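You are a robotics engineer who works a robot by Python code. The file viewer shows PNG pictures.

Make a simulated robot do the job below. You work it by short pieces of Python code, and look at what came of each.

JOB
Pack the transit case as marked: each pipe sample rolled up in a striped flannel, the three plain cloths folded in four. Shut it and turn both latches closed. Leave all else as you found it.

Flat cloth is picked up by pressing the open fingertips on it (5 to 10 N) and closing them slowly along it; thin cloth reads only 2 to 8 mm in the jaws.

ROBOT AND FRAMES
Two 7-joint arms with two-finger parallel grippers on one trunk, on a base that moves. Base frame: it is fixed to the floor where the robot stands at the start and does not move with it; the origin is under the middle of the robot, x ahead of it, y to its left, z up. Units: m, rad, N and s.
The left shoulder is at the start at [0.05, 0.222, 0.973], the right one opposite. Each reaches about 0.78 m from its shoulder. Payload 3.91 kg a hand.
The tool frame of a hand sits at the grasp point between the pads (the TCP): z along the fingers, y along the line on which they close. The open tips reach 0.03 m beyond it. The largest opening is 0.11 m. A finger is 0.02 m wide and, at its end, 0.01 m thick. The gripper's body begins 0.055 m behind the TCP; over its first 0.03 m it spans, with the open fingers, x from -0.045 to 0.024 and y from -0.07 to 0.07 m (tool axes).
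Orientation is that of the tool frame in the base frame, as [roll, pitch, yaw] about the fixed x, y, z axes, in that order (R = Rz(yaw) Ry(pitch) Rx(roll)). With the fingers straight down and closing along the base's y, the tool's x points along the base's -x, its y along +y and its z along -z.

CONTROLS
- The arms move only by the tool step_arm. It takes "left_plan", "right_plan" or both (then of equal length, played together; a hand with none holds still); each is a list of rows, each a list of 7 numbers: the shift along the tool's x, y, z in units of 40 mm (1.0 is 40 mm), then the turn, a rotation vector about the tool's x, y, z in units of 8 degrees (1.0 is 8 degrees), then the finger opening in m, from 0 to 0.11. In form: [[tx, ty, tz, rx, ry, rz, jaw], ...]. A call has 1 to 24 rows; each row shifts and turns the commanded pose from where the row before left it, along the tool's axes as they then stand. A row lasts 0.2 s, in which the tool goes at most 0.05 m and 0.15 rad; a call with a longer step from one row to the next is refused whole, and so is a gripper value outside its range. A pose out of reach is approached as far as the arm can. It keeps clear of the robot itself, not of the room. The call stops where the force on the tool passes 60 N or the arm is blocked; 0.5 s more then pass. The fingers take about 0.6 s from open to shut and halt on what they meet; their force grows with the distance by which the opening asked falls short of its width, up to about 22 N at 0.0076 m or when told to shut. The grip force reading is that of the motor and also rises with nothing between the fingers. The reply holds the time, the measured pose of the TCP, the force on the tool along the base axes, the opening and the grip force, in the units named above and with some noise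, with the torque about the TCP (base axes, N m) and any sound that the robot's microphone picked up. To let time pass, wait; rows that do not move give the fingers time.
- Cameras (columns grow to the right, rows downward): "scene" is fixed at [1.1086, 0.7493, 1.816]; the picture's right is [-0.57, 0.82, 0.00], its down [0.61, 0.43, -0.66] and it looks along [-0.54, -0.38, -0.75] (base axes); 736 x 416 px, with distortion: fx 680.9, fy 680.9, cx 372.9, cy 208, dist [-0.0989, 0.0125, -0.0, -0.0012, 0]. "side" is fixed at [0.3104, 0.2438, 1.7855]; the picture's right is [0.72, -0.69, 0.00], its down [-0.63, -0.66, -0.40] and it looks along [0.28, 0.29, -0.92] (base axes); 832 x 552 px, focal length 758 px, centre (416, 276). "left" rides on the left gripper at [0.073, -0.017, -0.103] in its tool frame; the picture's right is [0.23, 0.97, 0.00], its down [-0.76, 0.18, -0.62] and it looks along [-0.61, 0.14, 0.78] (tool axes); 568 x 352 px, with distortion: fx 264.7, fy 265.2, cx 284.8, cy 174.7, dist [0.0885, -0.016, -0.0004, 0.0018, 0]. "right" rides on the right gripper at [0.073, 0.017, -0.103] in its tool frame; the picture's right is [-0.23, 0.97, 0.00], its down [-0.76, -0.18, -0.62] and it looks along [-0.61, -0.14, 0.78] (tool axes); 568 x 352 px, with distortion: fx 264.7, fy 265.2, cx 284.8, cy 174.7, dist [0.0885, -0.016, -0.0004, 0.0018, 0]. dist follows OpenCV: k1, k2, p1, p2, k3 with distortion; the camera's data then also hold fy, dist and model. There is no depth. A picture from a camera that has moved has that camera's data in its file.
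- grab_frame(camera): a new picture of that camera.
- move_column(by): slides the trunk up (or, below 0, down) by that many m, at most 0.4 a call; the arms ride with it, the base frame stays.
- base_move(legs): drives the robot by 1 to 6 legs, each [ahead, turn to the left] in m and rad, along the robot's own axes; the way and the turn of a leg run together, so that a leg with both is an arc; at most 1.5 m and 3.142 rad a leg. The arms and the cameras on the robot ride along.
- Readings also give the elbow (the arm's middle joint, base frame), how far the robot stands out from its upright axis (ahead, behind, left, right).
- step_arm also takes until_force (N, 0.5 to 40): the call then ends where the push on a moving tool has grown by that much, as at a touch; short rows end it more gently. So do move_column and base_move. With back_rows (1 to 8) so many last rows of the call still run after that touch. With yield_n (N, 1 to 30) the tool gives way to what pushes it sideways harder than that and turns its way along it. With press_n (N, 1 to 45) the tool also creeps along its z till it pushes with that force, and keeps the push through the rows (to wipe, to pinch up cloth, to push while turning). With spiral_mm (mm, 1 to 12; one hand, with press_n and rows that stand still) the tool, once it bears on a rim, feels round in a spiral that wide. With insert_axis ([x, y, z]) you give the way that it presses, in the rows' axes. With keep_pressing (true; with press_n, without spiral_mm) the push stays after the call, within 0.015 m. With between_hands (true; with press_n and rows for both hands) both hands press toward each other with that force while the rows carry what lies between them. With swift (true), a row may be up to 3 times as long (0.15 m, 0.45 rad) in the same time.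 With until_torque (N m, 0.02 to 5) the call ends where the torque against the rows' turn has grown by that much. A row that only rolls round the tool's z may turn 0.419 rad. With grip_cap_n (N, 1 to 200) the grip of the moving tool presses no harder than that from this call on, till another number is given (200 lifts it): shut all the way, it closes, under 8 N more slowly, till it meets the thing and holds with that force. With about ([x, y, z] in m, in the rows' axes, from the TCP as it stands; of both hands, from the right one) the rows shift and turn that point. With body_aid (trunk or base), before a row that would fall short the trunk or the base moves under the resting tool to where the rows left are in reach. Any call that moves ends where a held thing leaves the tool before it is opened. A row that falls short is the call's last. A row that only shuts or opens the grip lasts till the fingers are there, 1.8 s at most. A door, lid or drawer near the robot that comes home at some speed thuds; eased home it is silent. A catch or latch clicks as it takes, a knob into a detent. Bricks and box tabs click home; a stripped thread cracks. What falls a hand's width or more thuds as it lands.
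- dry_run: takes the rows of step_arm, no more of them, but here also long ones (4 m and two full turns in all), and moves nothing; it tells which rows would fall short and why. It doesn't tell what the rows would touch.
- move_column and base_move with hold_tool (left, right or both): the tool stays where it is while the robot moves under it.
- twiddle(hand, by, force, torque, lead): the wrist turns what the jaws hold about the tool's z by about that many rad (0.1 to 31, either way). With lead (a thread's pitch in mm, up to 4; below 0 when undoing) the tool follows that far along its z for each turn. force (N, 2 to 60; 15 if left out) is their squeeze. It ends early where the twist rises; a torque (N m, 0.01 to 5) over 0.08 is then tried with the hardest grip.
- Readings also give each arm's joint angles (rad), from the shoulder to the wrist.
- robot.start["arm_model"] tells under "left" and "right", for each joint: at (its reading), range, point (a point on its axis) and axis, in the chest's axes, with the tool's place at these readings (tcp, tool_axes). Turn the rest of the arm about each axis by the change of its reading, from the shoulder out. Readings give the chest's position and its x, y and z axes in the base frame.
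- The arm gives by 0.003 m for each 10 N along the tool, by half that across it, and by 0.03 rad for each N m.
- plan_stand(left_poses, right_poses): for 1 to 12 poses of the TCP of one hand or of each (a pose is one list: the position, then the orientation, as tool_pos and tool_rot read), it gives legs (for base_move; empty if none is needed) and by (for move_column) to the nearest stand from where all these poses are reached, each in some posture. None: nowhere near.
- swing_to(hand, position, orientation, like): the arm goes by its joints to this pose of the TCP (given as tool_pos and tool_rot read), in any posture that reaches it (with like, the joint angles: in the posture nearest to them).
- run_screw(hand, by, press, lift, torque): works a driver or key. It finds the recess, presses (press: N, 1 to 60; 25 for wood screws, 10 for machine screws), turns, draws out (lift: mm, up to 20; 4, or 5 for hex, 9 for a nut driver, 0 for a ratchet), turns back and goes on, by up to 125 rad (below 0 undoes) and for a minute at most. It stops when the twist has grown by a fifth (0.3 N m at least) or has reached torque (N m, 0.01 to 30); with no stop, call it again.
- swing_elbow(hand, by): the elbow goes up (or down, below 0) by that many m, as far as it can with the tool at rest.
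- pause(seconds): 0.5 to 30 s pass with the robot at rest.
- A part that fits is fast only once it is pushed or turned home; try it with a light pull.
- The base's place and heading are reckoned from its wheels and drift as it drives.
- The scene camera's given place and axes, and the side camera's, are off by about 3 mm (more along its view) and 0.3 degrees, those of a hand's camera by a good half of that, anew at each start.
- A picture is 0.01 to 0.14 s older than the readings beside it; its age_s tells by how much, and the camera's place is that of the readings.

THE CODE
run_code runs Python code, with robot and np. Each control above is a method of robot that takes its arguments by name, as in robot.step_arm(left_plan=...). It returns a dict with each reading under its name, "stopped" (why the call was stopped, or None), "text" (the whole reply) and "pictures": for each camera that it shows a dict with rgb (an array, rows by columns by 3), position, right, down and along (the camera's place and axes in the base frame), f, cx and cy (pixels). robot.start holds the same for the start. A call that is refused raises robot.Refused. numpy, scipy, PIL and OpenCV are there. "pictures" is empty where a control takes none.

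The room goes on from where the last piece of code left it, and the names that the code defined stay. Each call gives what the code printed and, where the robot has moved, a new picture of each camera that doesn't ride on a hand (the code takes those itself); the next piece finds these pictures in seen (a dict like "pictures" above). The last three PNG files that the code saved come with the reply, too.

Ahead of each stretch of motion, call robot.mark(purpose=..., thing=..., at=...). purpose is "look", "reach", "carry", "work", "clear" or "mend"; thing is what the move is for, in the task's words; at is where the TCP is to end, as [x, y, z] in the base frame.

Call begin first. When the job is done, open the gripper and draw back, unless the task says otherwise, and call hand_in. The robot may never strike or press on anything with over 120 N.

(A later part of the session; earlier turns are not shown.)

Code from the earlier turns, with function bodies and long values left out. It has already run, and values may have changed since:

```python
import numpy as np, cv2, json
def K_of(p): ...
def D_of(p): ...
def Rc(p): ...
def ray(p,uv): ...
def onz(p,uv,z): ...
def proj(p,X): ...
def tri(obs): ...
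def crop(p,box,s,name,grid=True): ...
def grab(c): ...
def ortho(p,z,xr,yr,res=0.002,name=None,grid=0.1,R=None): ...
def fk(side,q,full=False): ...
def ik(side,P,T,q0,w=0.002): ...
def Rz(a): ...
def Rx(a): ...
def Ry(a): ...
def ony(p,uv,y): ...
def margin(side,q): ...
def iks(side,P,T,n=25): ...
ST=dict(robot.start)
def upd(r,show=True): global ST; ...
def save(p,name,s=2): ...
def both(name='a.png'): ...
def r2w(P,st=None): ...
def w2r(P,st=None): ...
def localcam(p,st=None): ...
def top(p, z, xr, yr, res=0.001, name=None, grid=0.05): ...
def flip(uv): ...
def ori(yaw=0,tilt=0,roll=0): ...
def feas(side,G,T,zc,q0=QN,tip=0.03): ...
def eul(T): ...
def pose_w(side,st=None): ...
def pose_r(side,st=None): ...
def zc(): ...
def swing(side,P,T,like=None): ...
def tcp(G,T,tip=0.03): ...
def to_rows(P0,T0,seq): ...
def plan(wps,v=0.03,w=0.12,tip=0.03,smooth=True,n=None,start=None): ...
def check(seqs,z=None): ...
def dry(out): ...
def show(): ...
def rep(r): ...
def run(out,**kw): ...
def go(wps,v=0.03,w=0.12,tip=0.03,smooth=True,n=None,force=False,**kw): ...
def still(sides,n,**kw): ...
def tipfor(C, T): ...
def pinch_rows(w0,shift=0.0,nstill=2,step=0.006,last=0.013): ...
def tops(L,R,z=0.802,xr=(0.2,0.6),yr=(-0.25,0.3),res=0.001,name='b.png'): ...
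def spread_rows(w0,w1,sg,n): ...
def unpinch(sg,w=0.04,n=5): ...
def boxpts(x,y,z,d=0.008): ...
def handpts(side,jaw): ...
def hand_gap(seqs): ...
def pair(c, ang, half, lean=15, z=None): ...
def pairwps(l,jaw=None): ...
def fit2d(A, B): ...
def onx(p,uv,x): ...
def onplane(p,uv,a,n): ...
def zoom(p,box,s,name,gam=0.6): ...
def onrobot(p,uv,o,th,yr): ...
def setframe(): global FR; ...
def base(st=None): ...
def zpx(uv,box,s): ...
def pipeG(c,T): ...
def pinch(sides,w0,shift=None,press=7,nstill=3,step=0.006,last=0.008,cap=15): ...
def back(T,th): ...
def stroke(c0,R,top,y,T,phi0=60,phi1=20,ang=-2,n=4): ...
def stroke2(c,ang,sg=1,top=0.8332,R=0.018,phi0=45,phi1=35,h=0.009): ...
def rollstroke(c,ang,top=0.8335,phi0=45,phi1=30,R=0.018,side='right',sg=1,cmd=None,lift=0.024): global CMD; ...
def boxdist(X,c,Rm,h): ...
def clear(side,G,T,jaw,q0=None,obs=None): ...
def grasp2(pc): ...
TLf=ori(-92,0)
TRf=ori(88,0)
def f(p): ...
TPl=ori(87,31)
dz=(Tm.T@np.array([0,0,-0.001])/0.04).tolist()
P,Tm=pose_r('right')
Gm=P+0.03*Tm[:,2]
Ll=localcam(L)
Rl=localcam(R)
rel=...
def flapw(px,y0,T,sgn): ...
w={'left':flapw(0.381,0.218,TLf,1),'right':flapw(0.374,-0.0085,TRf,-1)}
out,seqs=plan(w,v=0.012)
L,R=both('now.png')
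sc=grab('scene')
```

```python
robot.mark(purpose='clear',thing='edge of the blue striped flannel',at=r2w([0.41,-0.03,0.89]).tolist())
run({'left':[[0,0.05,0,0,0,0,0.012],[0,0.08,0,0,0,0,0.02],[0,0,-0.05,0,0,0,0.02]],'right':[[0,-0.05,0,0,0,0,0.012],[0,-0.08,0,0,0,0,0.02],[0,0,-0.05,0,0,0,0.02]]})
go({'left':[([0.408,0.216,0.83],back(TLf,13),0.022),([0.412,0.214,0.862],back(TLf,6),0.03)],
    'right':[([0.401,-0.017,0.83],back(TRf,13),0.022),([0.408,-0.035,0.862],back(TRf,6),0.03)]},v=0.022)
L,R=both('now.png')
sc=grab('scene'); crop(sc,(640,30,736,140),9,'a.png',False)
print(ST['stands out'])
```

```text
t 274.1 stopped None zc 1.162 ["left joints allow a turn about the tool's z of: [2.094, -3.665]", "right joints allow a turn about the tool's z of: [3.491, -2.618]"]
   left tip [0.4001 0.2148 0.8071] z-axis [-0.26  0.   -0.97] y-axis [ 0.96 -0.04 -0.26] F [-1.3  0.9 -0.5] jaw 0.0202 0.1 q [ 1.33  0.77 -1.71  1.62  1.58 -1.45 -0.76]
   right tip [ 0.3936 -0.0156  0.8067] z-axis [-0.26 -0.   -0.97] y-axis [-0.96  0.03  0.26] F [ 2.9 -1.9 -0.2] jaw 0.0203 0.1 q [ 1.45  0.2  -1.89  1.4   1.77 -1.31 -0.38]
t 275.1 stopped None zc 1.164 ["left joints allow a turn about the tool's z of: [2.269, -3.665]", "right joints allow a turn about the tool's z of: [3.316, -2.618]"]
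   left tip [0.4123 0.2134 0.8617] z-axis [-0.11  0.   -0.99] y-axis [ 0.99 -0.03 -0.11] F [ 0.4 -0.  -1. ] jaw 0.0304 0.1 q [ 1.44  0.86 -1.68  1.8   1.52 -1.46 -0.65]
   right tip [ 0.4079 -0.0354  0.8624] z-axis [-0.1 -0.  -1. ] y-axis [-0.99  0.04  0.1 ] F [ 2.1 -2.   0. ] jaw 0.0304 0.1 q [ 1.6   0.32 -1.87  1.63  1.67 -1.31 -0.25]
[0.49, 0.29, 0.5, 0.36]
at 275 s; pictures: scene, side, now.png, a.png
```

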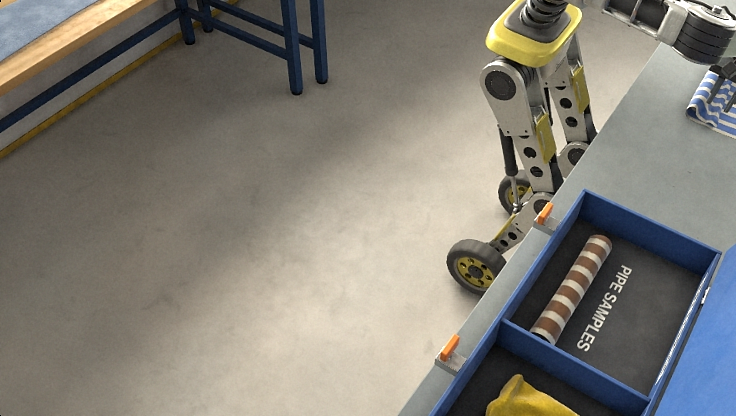

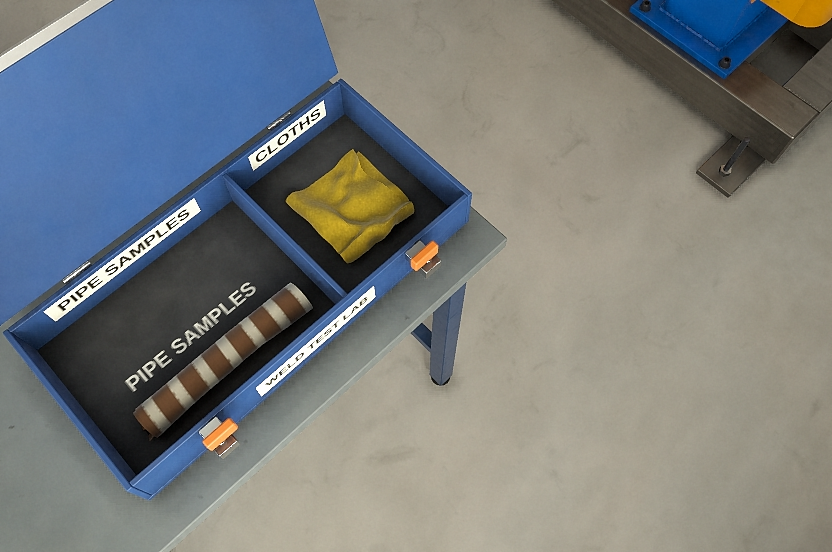

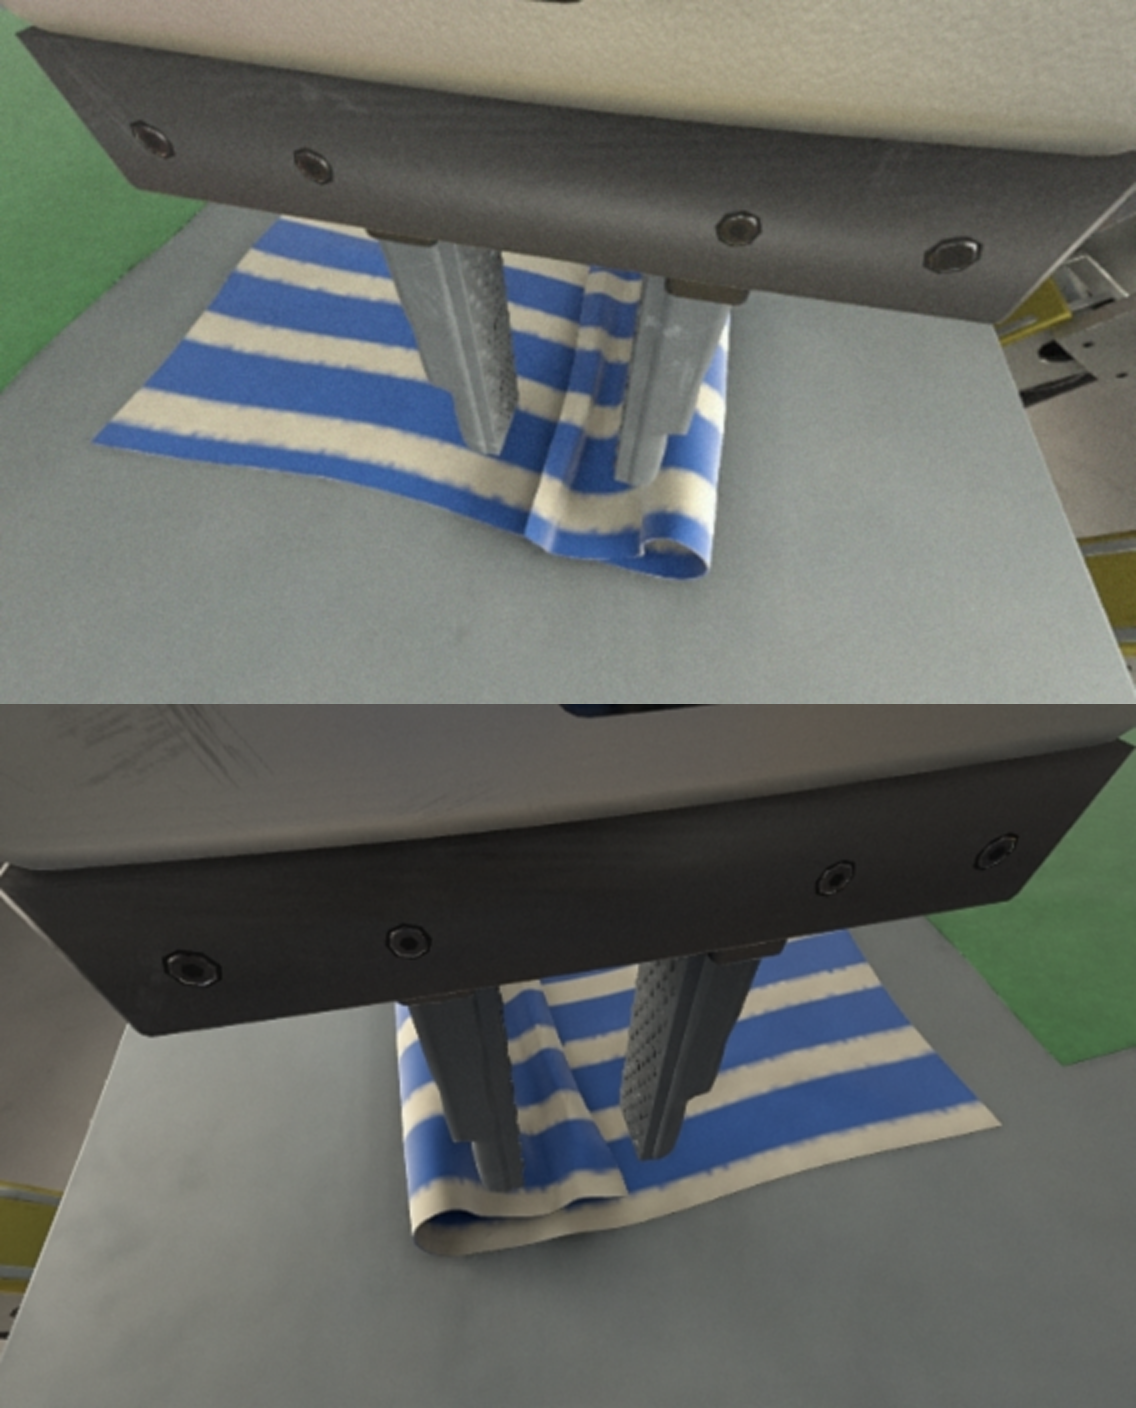

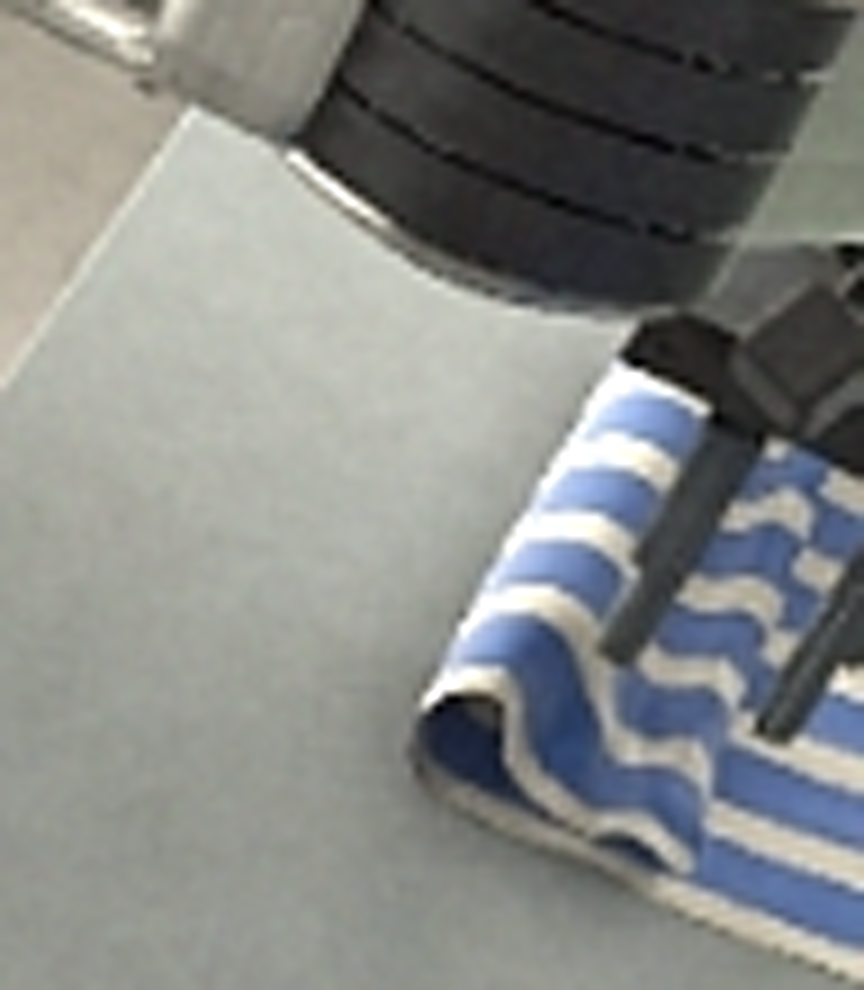

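```python
def axis_from_sil(p,pts,zc_=0.8178,r=0.0182,near=True):
    q=localcam(p);o=np.array(q['position']);res=[]
    for s in pts:
        X=onz(q,flip(s),zc_); a=np.arctan2(X[0]-o[0],o[2]-zc_)
        res.append([X[0]+(1 if near else -1)*r/np.cos(a),X[1]])
    return np.round(res,4)
print(axis_from_sil(L,[(728,320),(724,390)]),axis_from_sil(R,[(397,1015),(401,1100)]))
T=ori(-3,0)
pts,c1=stroke2((0.377,0.094),-3,sg=-1,phi0=42,phi1=5,top=0.8334)
print(np.round(pts,4),c1)
w={'left':[([0.415,0.17,0.868],ori(-60,0),0.06),([0.412,0.11,0.862],ori(-15,0),0.09),([0.406,0.0925,0.848],T,0.095)],
   'right':[([0.415,-0.08,0.868],ori(88,8),0.06),([0.425,-0.115,0.87],ori(88,15),0.09),([0.43,-0.125,0.87],ori(88,18),0.10)]}
out,seqs=plan(w,v=0.025,w=0.14); print(check(seqs),hand_gap(seqs),len(out['left']))
```

```text
[[0.3694 0.1082]
 [0.3707 0.1486]] [[0.3717 0.0766]
 [0.3697 0.0281]]
[[0.398  0.0929 0.8288]
 [0.39   0.0933 0.8313]
 [0.3816 0.0938 0.8329]
 [0.3728 0.0942 0.8334]
 [0.3369 0.0961 0.8334]
 [0.3353 0.0962 0.8334]
 [0.3337 0.0963 0.8333]] [0.3443 0.0957]
{'left': (np.float64(0.0), np.float64(0.55), array([ 1.35,  0.55, -1.63,  1.82,  1.35, -1.45,  1.24])), 'right': (np.float64(0.0), np.float64(0.66), array([ 1.55,  0.8 , -1.83,  1.83,  1.66, -1.04, -0.56]))} [0.127 0.13  0.133 0.132 0.127 0.123 0.119 0.117 0.116 0.117 0.121 0.127] 12
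at 275 s; pictures: none, as the robot has not moved
```

```python
Ll=localcam(L);Rl=localcam(R)
print('hem',onz(Ll,[flip(p) for p in [(525,538),(565,400),(590,270)]],0.803).round(3),onz(Rl,[flip(p) for p in [(627,1195),(575,1080),(541,985)]],0.803).round(3))
print('far',onz(Ll,flip((93,440)),0.801),onz(Rl,flip((1001,1124)),0.801))
T=ori(-1.5,0)
pts,c1=stroke2((0.3705,0.094),-1.5,sg=-1,phi0=36,phi1=0.5,top=0.8334)
THING='roll the pipe sample up in the blue striped flannel'
robot.mark(purpose='work',thing=THING,at=r2w(pts[-1]+[0,0,0.03]).tolist())
w['left'][-1]=([0.400,0.0935,0.846],T,0.095)
w['left'].append((pts[0]+[0.005,0,0.002],T,0.095)); w['right'].append(w['right'][-1])
go(w,v=0.025,w=0.14)
go({'left':[(p,T) for p in pts[:5]]},v=0.008,smooth=False); CMD=0.8334
L,R=both('now.png')
tops(L,R,z=0.819,xr=(0.28,0.62),yr=(-0.07,0.26),res=0.0006,name='b.png')
sc=grab('scene'); crop(sc,(640,30,736,140),9,'a.png',False)
```

```text
hem [[0.418 0.222 0.803]
 [0.416 0.161 0.803]
 [0.418 0.079 0.803]] [[ 0.428 -0.033  0.803]
 [ 0.423  0.024  0.803]
 [ 0.423  0.087  0.803]]
far [0.5771 0.2196 0.801 ] [ 0.5707 -0.0451  0.801 ]
t 278.5 stopped None zc 1.164 ["left joints allow a turn about the tool's z of: [4.189, -1.745]", "right joints allow a turn about the tool's z of: [3.84, -2.443]"]
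   left tip [0.395  0.0936 0.832 ] z-axis [ 0.  0. -1.] y-axis [0.03 1.   0.  ] F [ 1.2 -0.9  1.2] jaw 0.0934 0.2 q [ 1.32  0.56 -1.65  1.85  1.31 -1.43  1.29]
   right tip [ 0.4303 -0.1248  0.8698] z-axis [ 0.    0.31 -0.95] y-axis [-1.    0.03  0.01] F [ 0.7 -2.8 -0.9] jaw 0.1005 0.0 q [ 1.55  0.8  -1.82  1.82  1.67 -1.05 -0.57]
t 280.4 stopped None zc 1.163 ["left joints allow a turn about the tool's z of: [4.538, -1.571]"]
   left tip [0.3321 0.0949 0.8352] z-axis [ 0.01  0.   -1.  ] y-axis [0.02 1.   0.  ] F [ 0.2 -0.   4.5] jaw 0.0934 0.0 q [ 1.31  0.62 -1.69  2.1   1.25 -1.45  1.49]
   right tip [ 0.4299 -0.1248  0.8697] z-axis [ 0.    0.31 -0.95] y-axis [-1.    0.03  0.01] F [ 0.6 -2.8 -0.9] jaw 0.1005 0.0 q [ 1.55  0.8  -1.82  1.83  1.67 -1.05 -0.57]
at 280 s; pictures: scene, side, now.png, b.png, a.png
```

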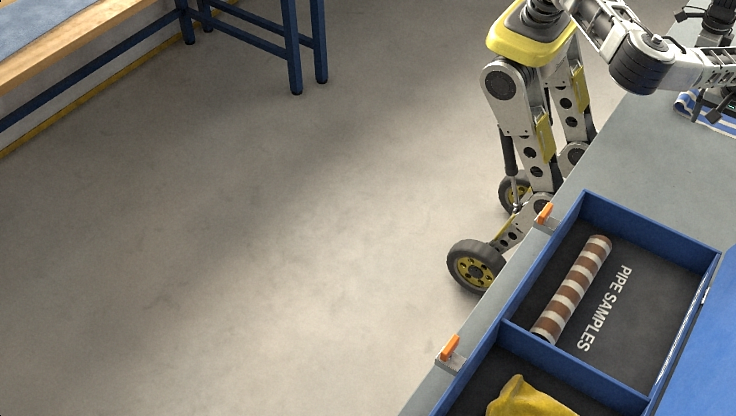

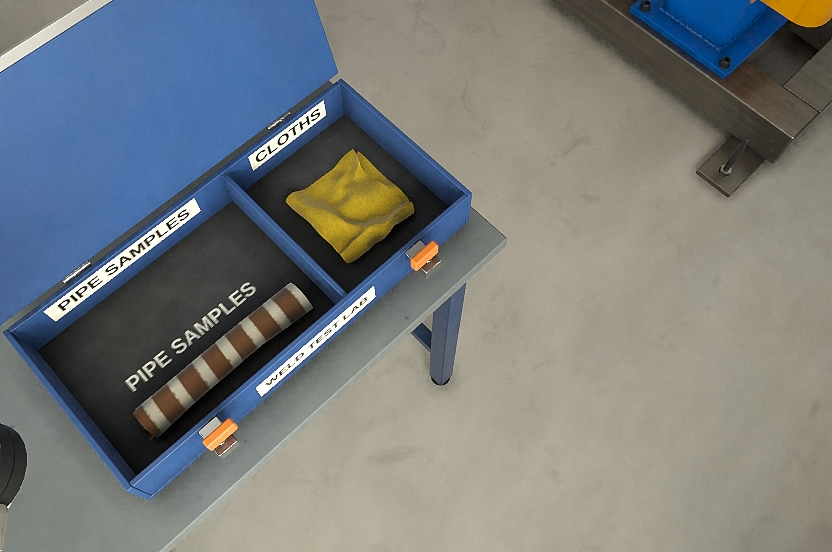

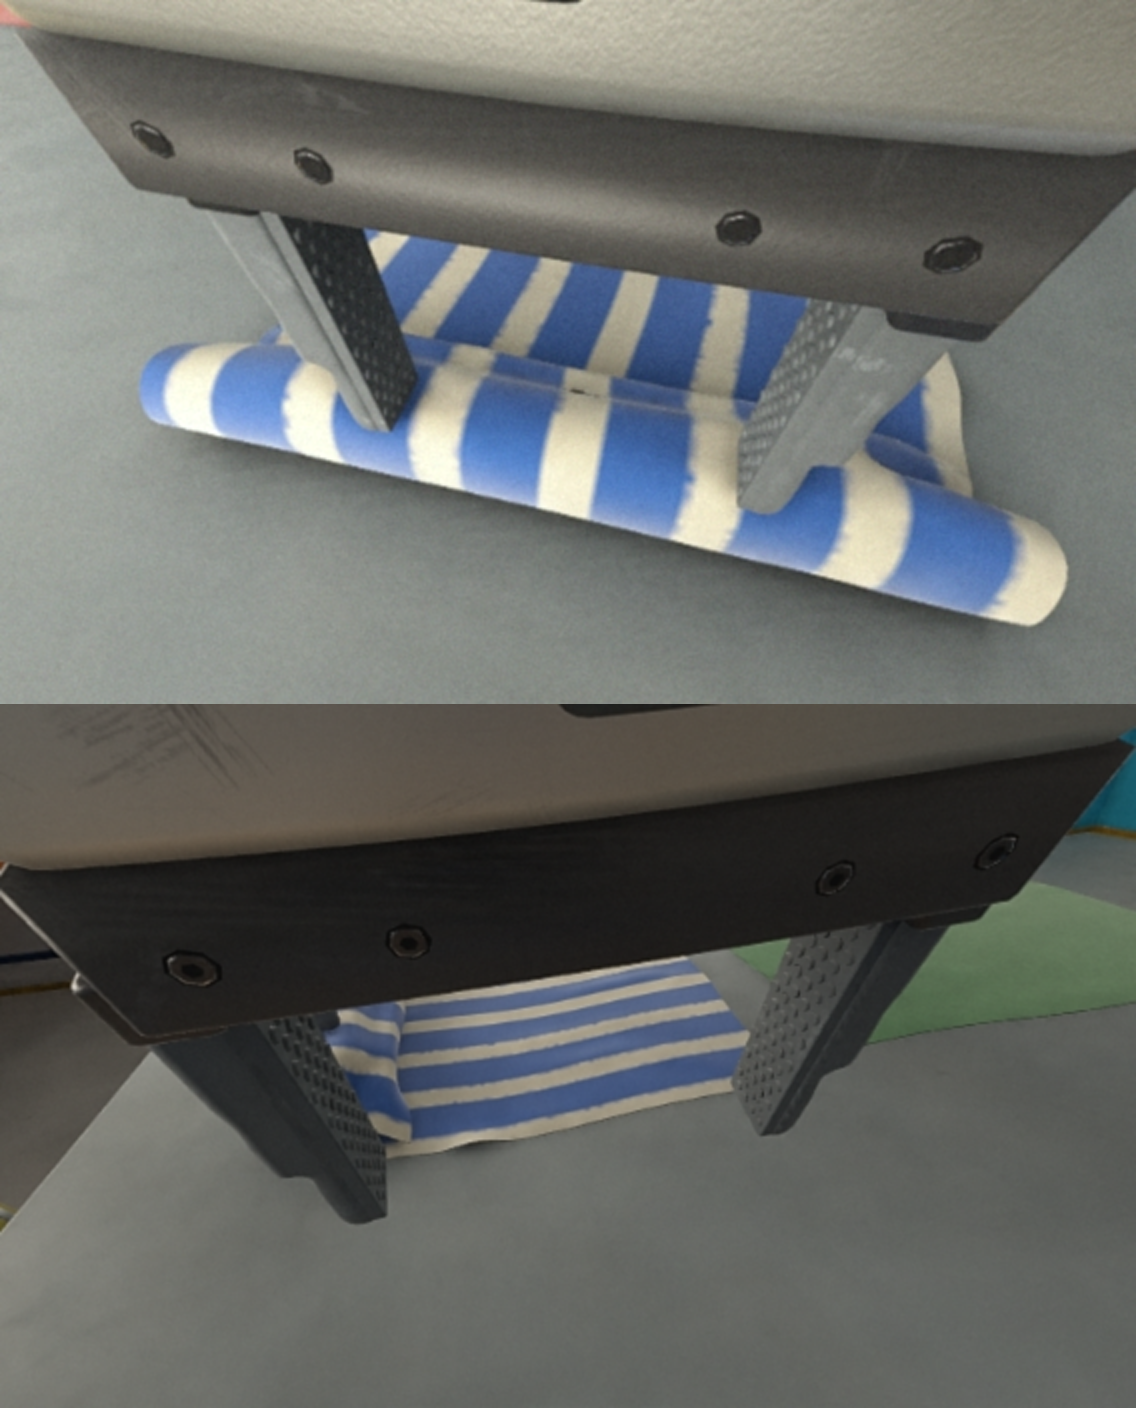

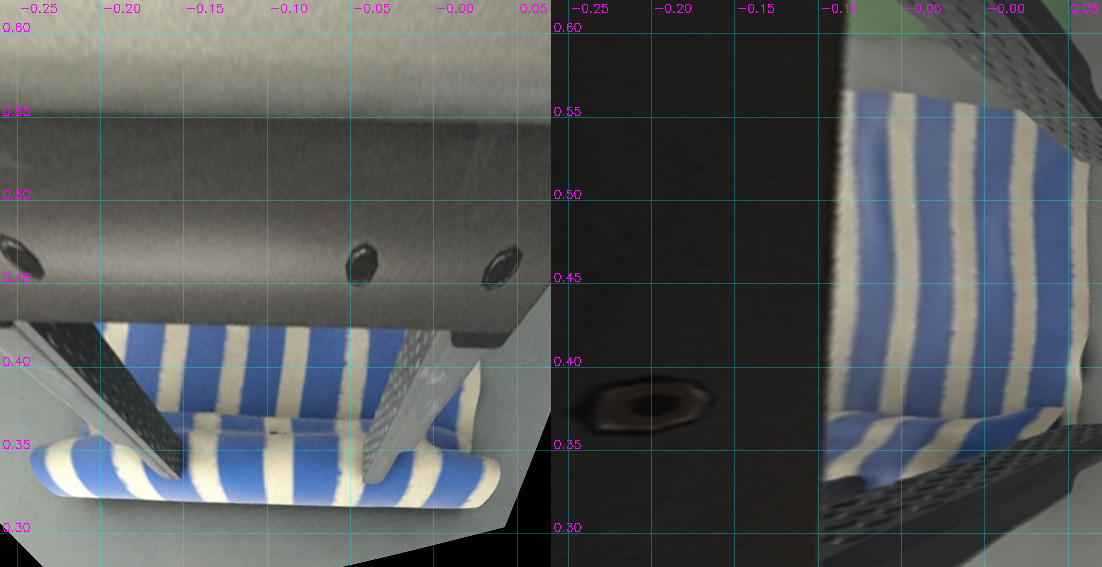

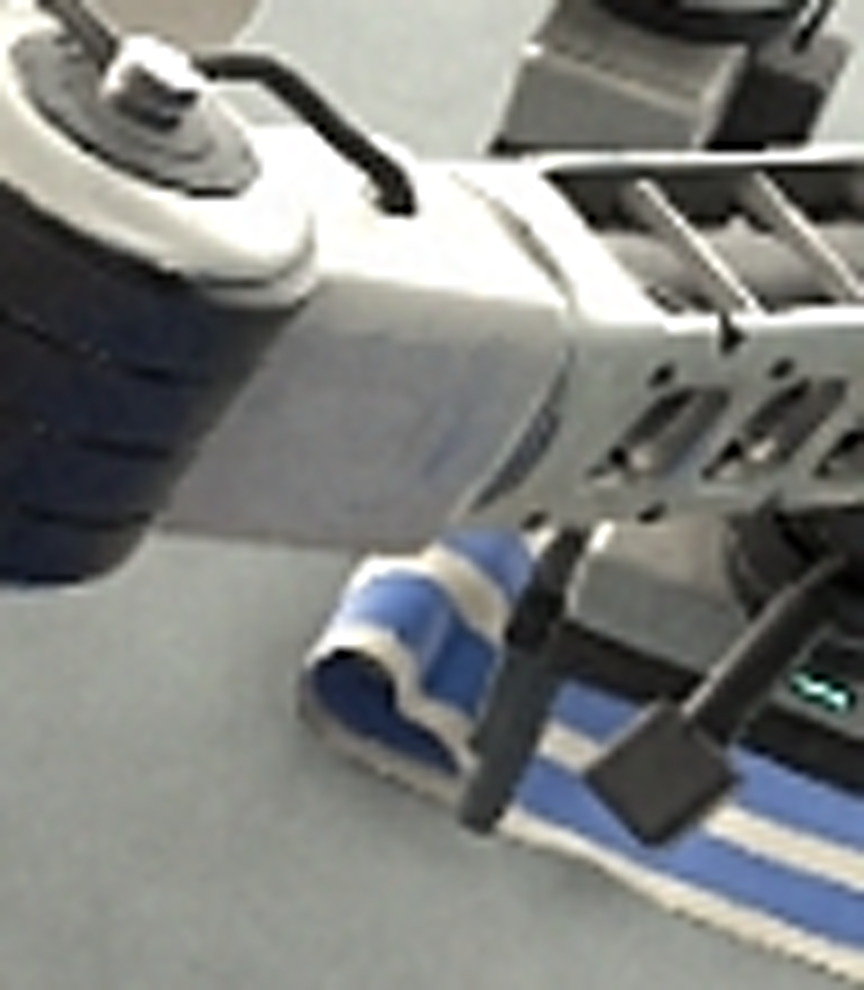

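```python
pts,c1=stroke2((0.3395,0.095),-1.5,sg=1,phi0=0.01,phi1=30,top=0.8332); pts=pts[4:]
P,Tm=pose_r('left'); d=np.array([0,0,(P+0.03*Tm[:,2])[2]-CMD])
robot.mark(purpose='work',thing=THING,at=r2w(pts[-1]+[0,0,0.03]).tolist())
go({'left':[(p+d,T) for p in pts]},v=0.007,smooth=False); CMD=pts[-1][2]; print(c1)
L,R=both('now.png')
tops(L,R,z=0.819,xr=(0.28,0.62),yr=(-0.07,0.26),res=0.0006,name='b.png')
```

```text
t 282.4 stopped None zc 1.163 ["left joints allow a turn about the tool's z of: [4.363, -1.745]"]
   left tip [0.3863 0.094  0.8314] z-axis [-0. -0. -1.] y-axis [ 0.03  1.   -0.  ] F [-0.2 -0.2  4.6] jaw 0.0934 0.0 q [ 1.32  0.57 -1.65  1.88  1.3  -1.43  1.31]
   right tip [ 0.4301 -0.1248  0.8697] z-axis [ 0.    0.31 -0.95] y-axis [-1.    0.03  0.01] F [ 0.7 -2.8 -1. ] jaw 0.1005 0.1 q [ 1.55  0.8  -1.82  1.83  1.67 -1.05 -0.57]
[0.3669 0.0943]
at 282 s; pictures: scene, side, now.png, b.png
```

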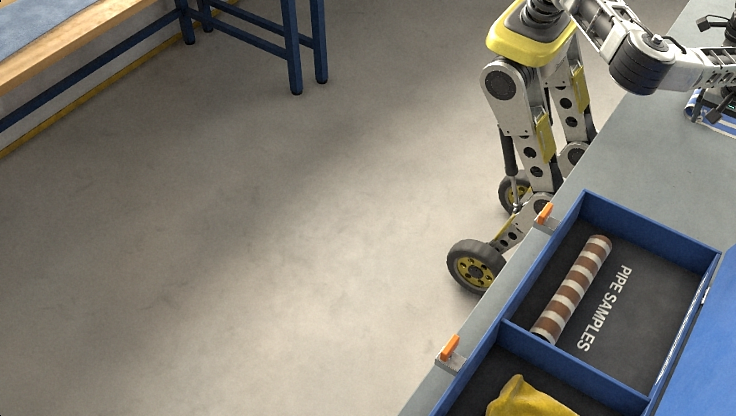

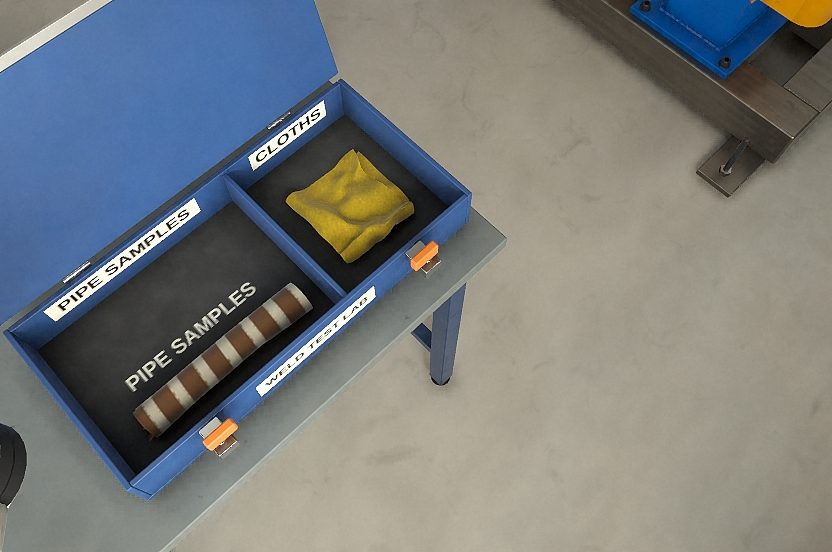

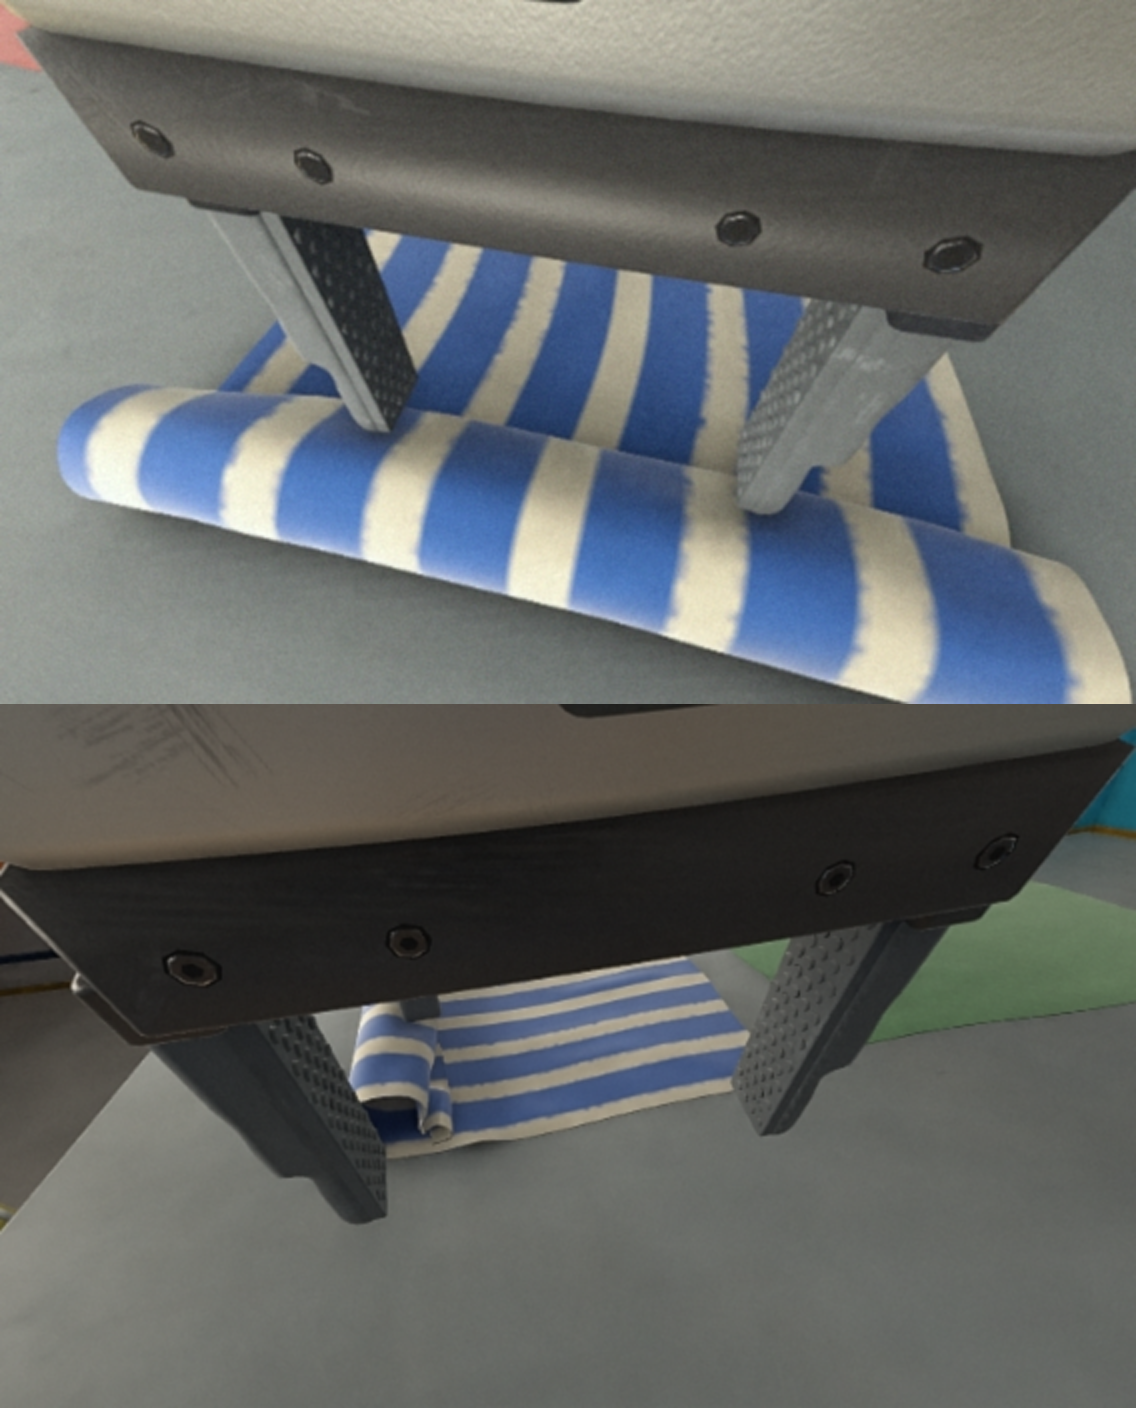

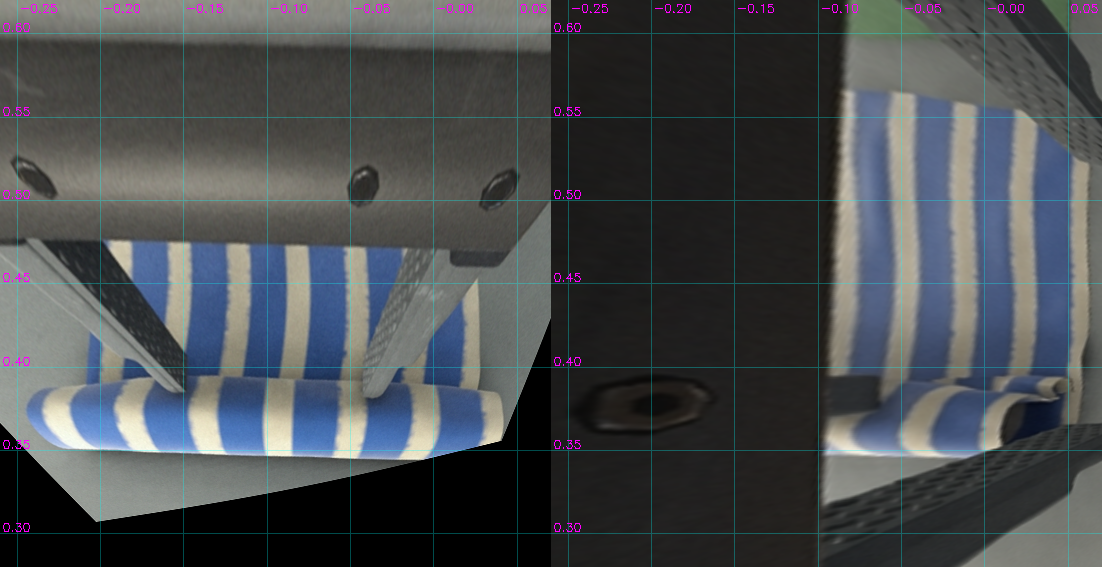

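```python
c1=rollstroke((0.3665,0.094),-1.5,top=0.8332,phi0=45,phi1=30,side='left',cmd=CMD,lift=0.022)
L,R=both('now.png')
tops(L,R,z=0.819,xr=(0.30,0.62),yr=(-0.07,0.26),res=0.0006,name='b.png')
```

```text
t 284.1 stopped None zc 1.163 ["left joints allow a turn about the tool's z of: [4.538, -1.571]"]
   left tip [0.336  0.0944 0.8293] z-axis [-0. -0. -1.] y-axis [ 0.03  1.   -0.  ] F [-1.3  0.1  0.7] jaw 0.0934 0.1 q [ 1.3   0.61 -1.69  2.07  1.25 -1.44  1.46]
   right tip [ 0.4301 -0.1248  0.8697] z-axis [ 0.    0.31 -0.95] y-axis [-1.    0.03  0.01] F [ 0.7 -2.6 -1. ] jaw 0.1005 0.0 q [ 1.55  0.8  -1.82  1.83  1.67 -1.05 -0.57]
t 286.7 stopped None zc 1.163 ["left joints allow a turn about the tool's z of: [4.189, -2.094]"]
   left tip [0.4256 0.093  0.8335] z-axis [ 0.  0. -1.] y-axis [0.02 1.   0.  ] F [-4.  -0.1  6.1] jaw 0.0936 0.0 q [ 1.34  0.52 -1.65  1.72  1.34 -1.42  1.21]
   right tip [ 0.4299 -0.1248  0.8697] z-axis [ 0.    0.31 -0.95] y-axis [-1.    0.03  0.01] F [ 0.7 -2.6 -0.9] jaw 0.1005 0.1 q [ 1.55  0.8  -1.82  1.83  1.67 -1.05 -0.57]
expected [0.408  0.0929]
at 287 s; pictures: scene, side, now.png, b.png
```

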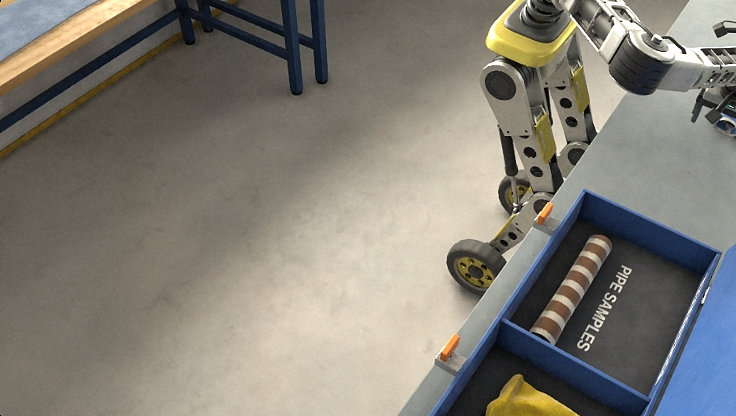

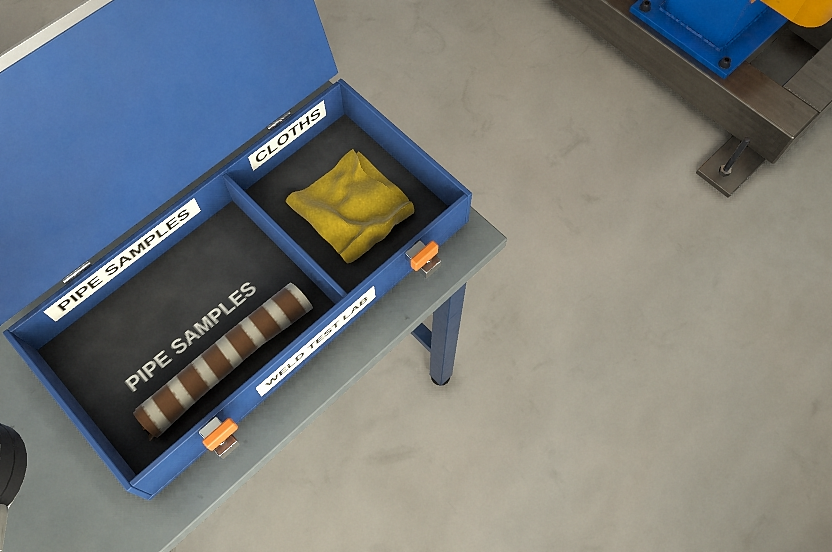

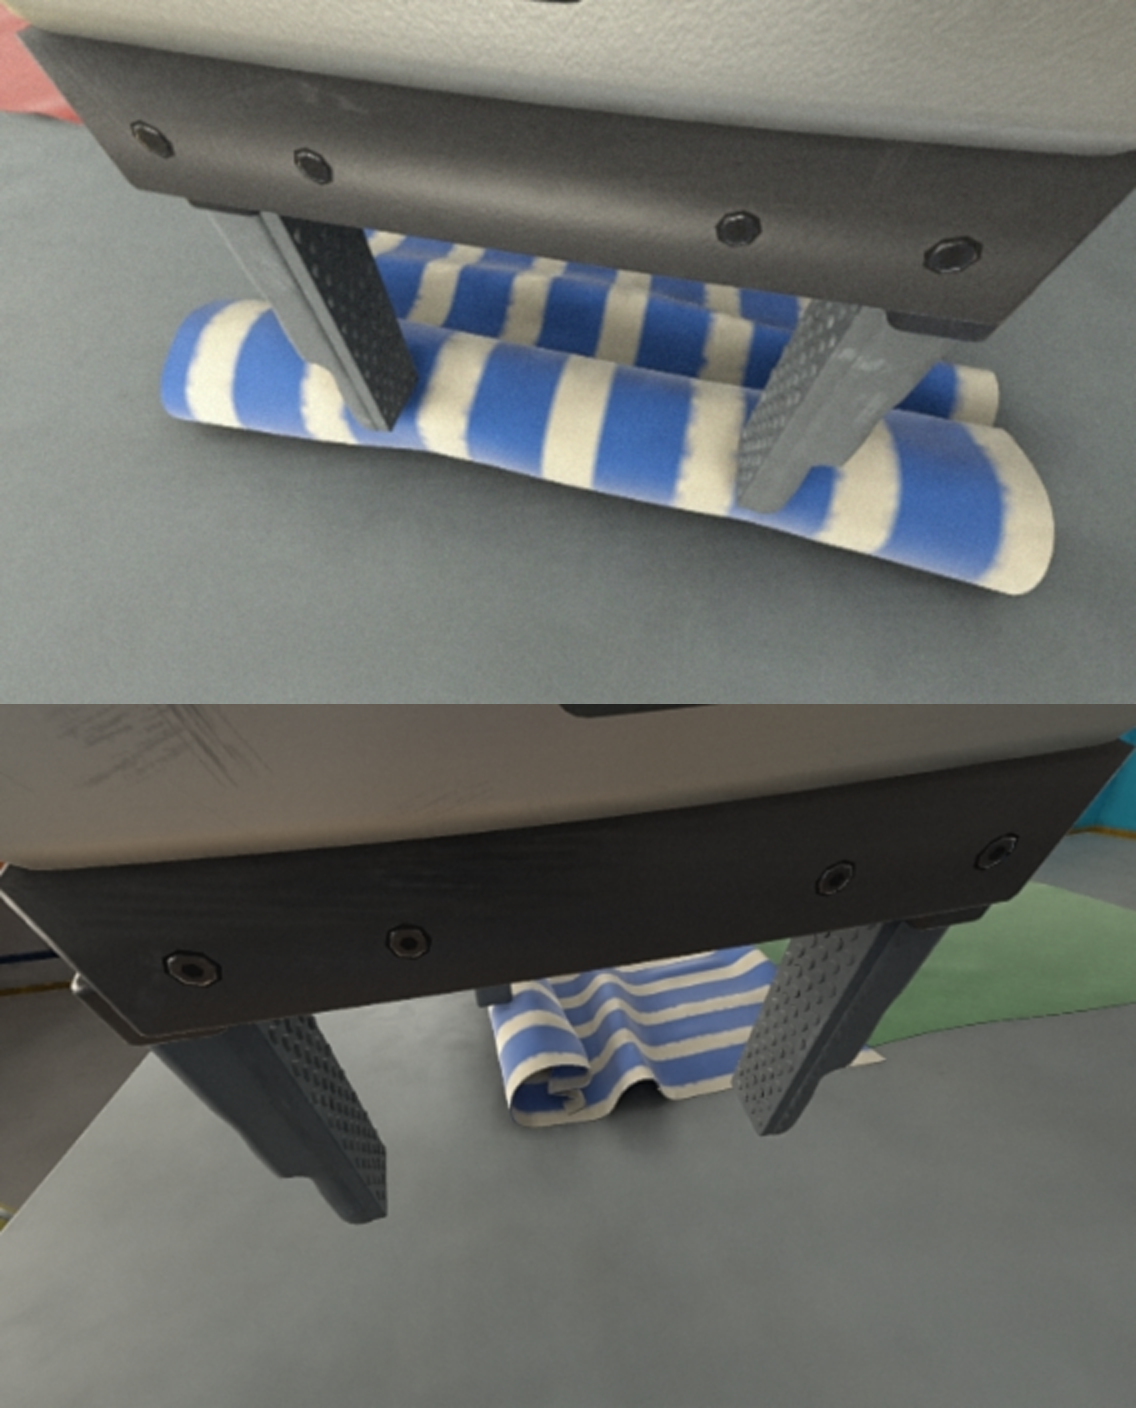

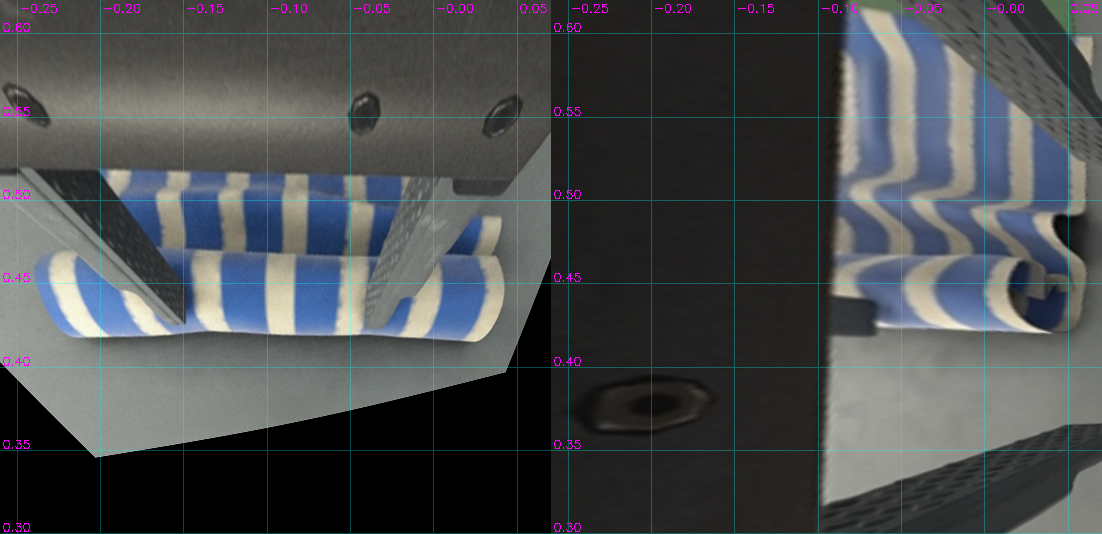

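```python
zoom(R,(220,110,400,230),7,'a.png',gam=0.6)
sc=grab('scene'); crop(sc,(680,90,736,160),12,'b.png',False)
```

```text
at 287 s; pictures: a.png, b.png
```

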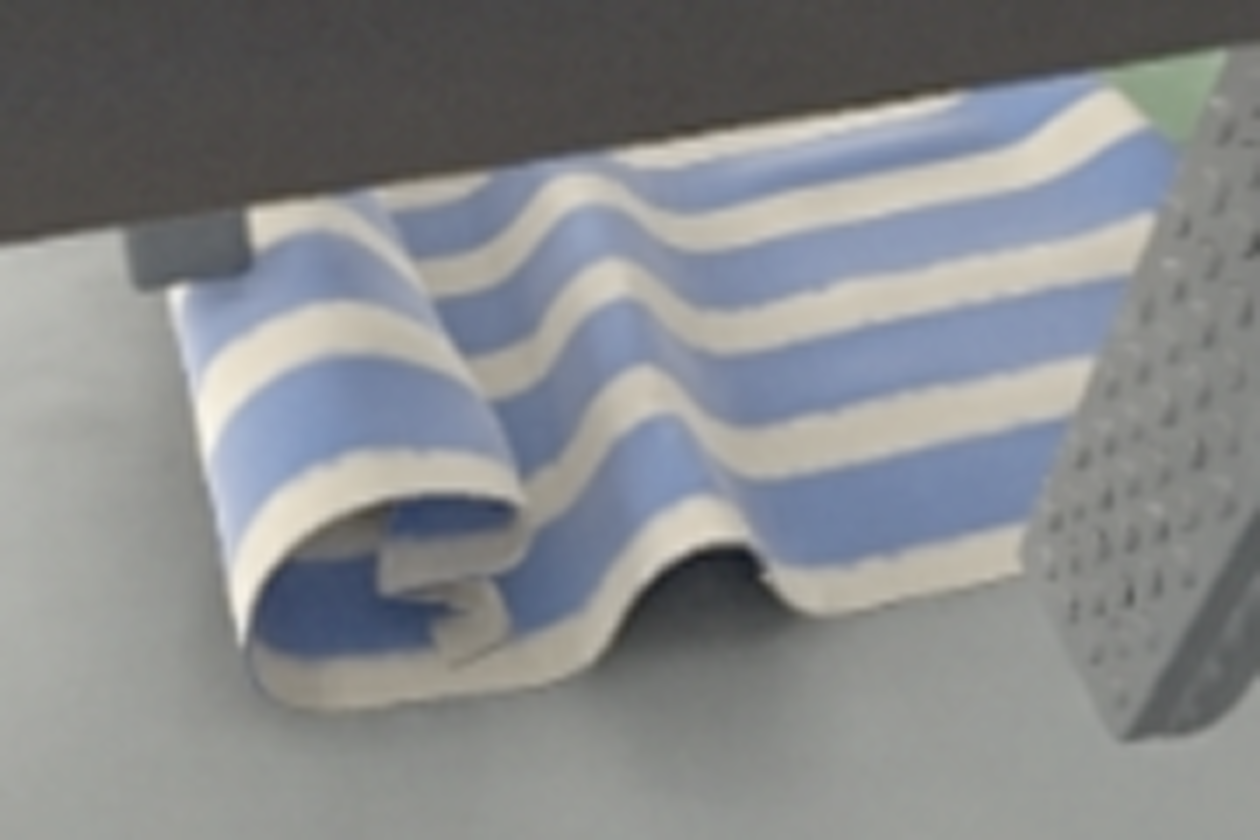

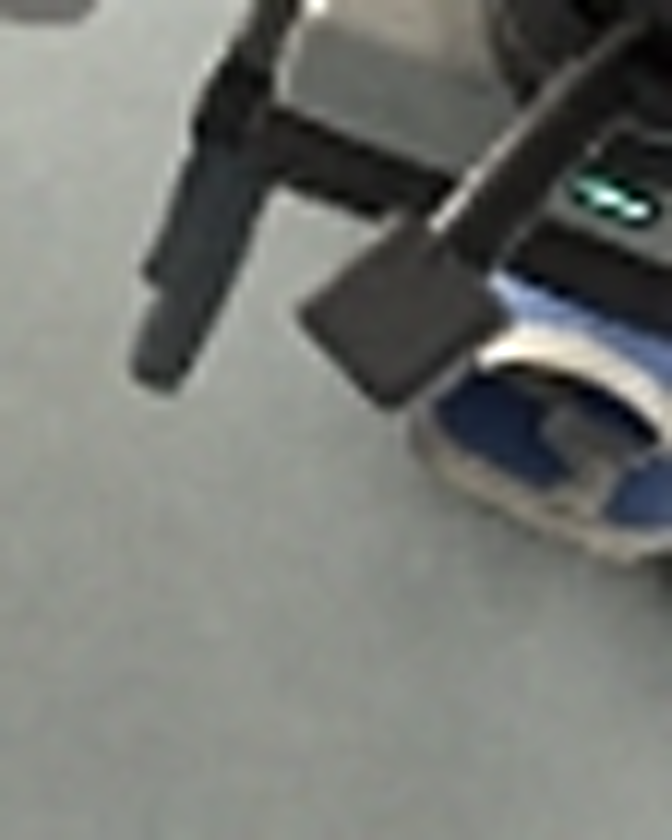

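```python
TA=ori(-90,0)
def across(c,th,depth=0.005):
    T=back(TA,th); return np.array(c,float)+depth*T[:,2],T
c0=np.array([0.443,0.094,0.819])
G0,T0=across(c0,-17)
robot.mark(purpose='mend',thing='blue striped flannel that slid forward with its pipe',at=r2w(G0-0.03*T0[:,2]).tolist())
w={'left':[([0.422,0.093,0.856],ori(-6,0),0.093),([0.428,0.094,0.866],back(ori(-45,0),-8),0.075),(G0-0.042*T0[:,2],T0,0.06),(G0,T0,0.058)]}
out,seqs=plan(w,v=0.018,w=0.14); print(check(seqs),len(out['left']))
go(w,v=0.018,w=0.14)
L,R=both('now.png')
```

```text
{'left': (np.float64(0.0), np.float64(0.55), array([ 1.43,  0.54, -1.88,  1.87,  1.02, -1.21, -0.08]))} 15
t 290.1 stopped None zc 1.162 ["left joints allow a turn about the tool's z of: [3.142, -4.189]"]
   left tip [0.4451 0.094  0.8117] z-axis [ 0.29  0.   -0.96] y-axis [0.96 0.   0.29] F [-2.  -0.5  1.4] jaw 0.0595 0.0 q [ 1.42  0.53 -1.86  1.86  1.02 -1.22 -0.08]
   right tip [ 0.4301 -0.1248  0.8697] z-axis [ 0.    0.31 -0.95] y-axis [-1.    0.03  0.01] F [-0.1 -2.9 -0.9] jaw 0.1005 0.0 q [ 1.55  0.8  -1.82  1.83  1.67 -1.05 -0.57]
at 290 s; pictures: scene, side, now.png
```

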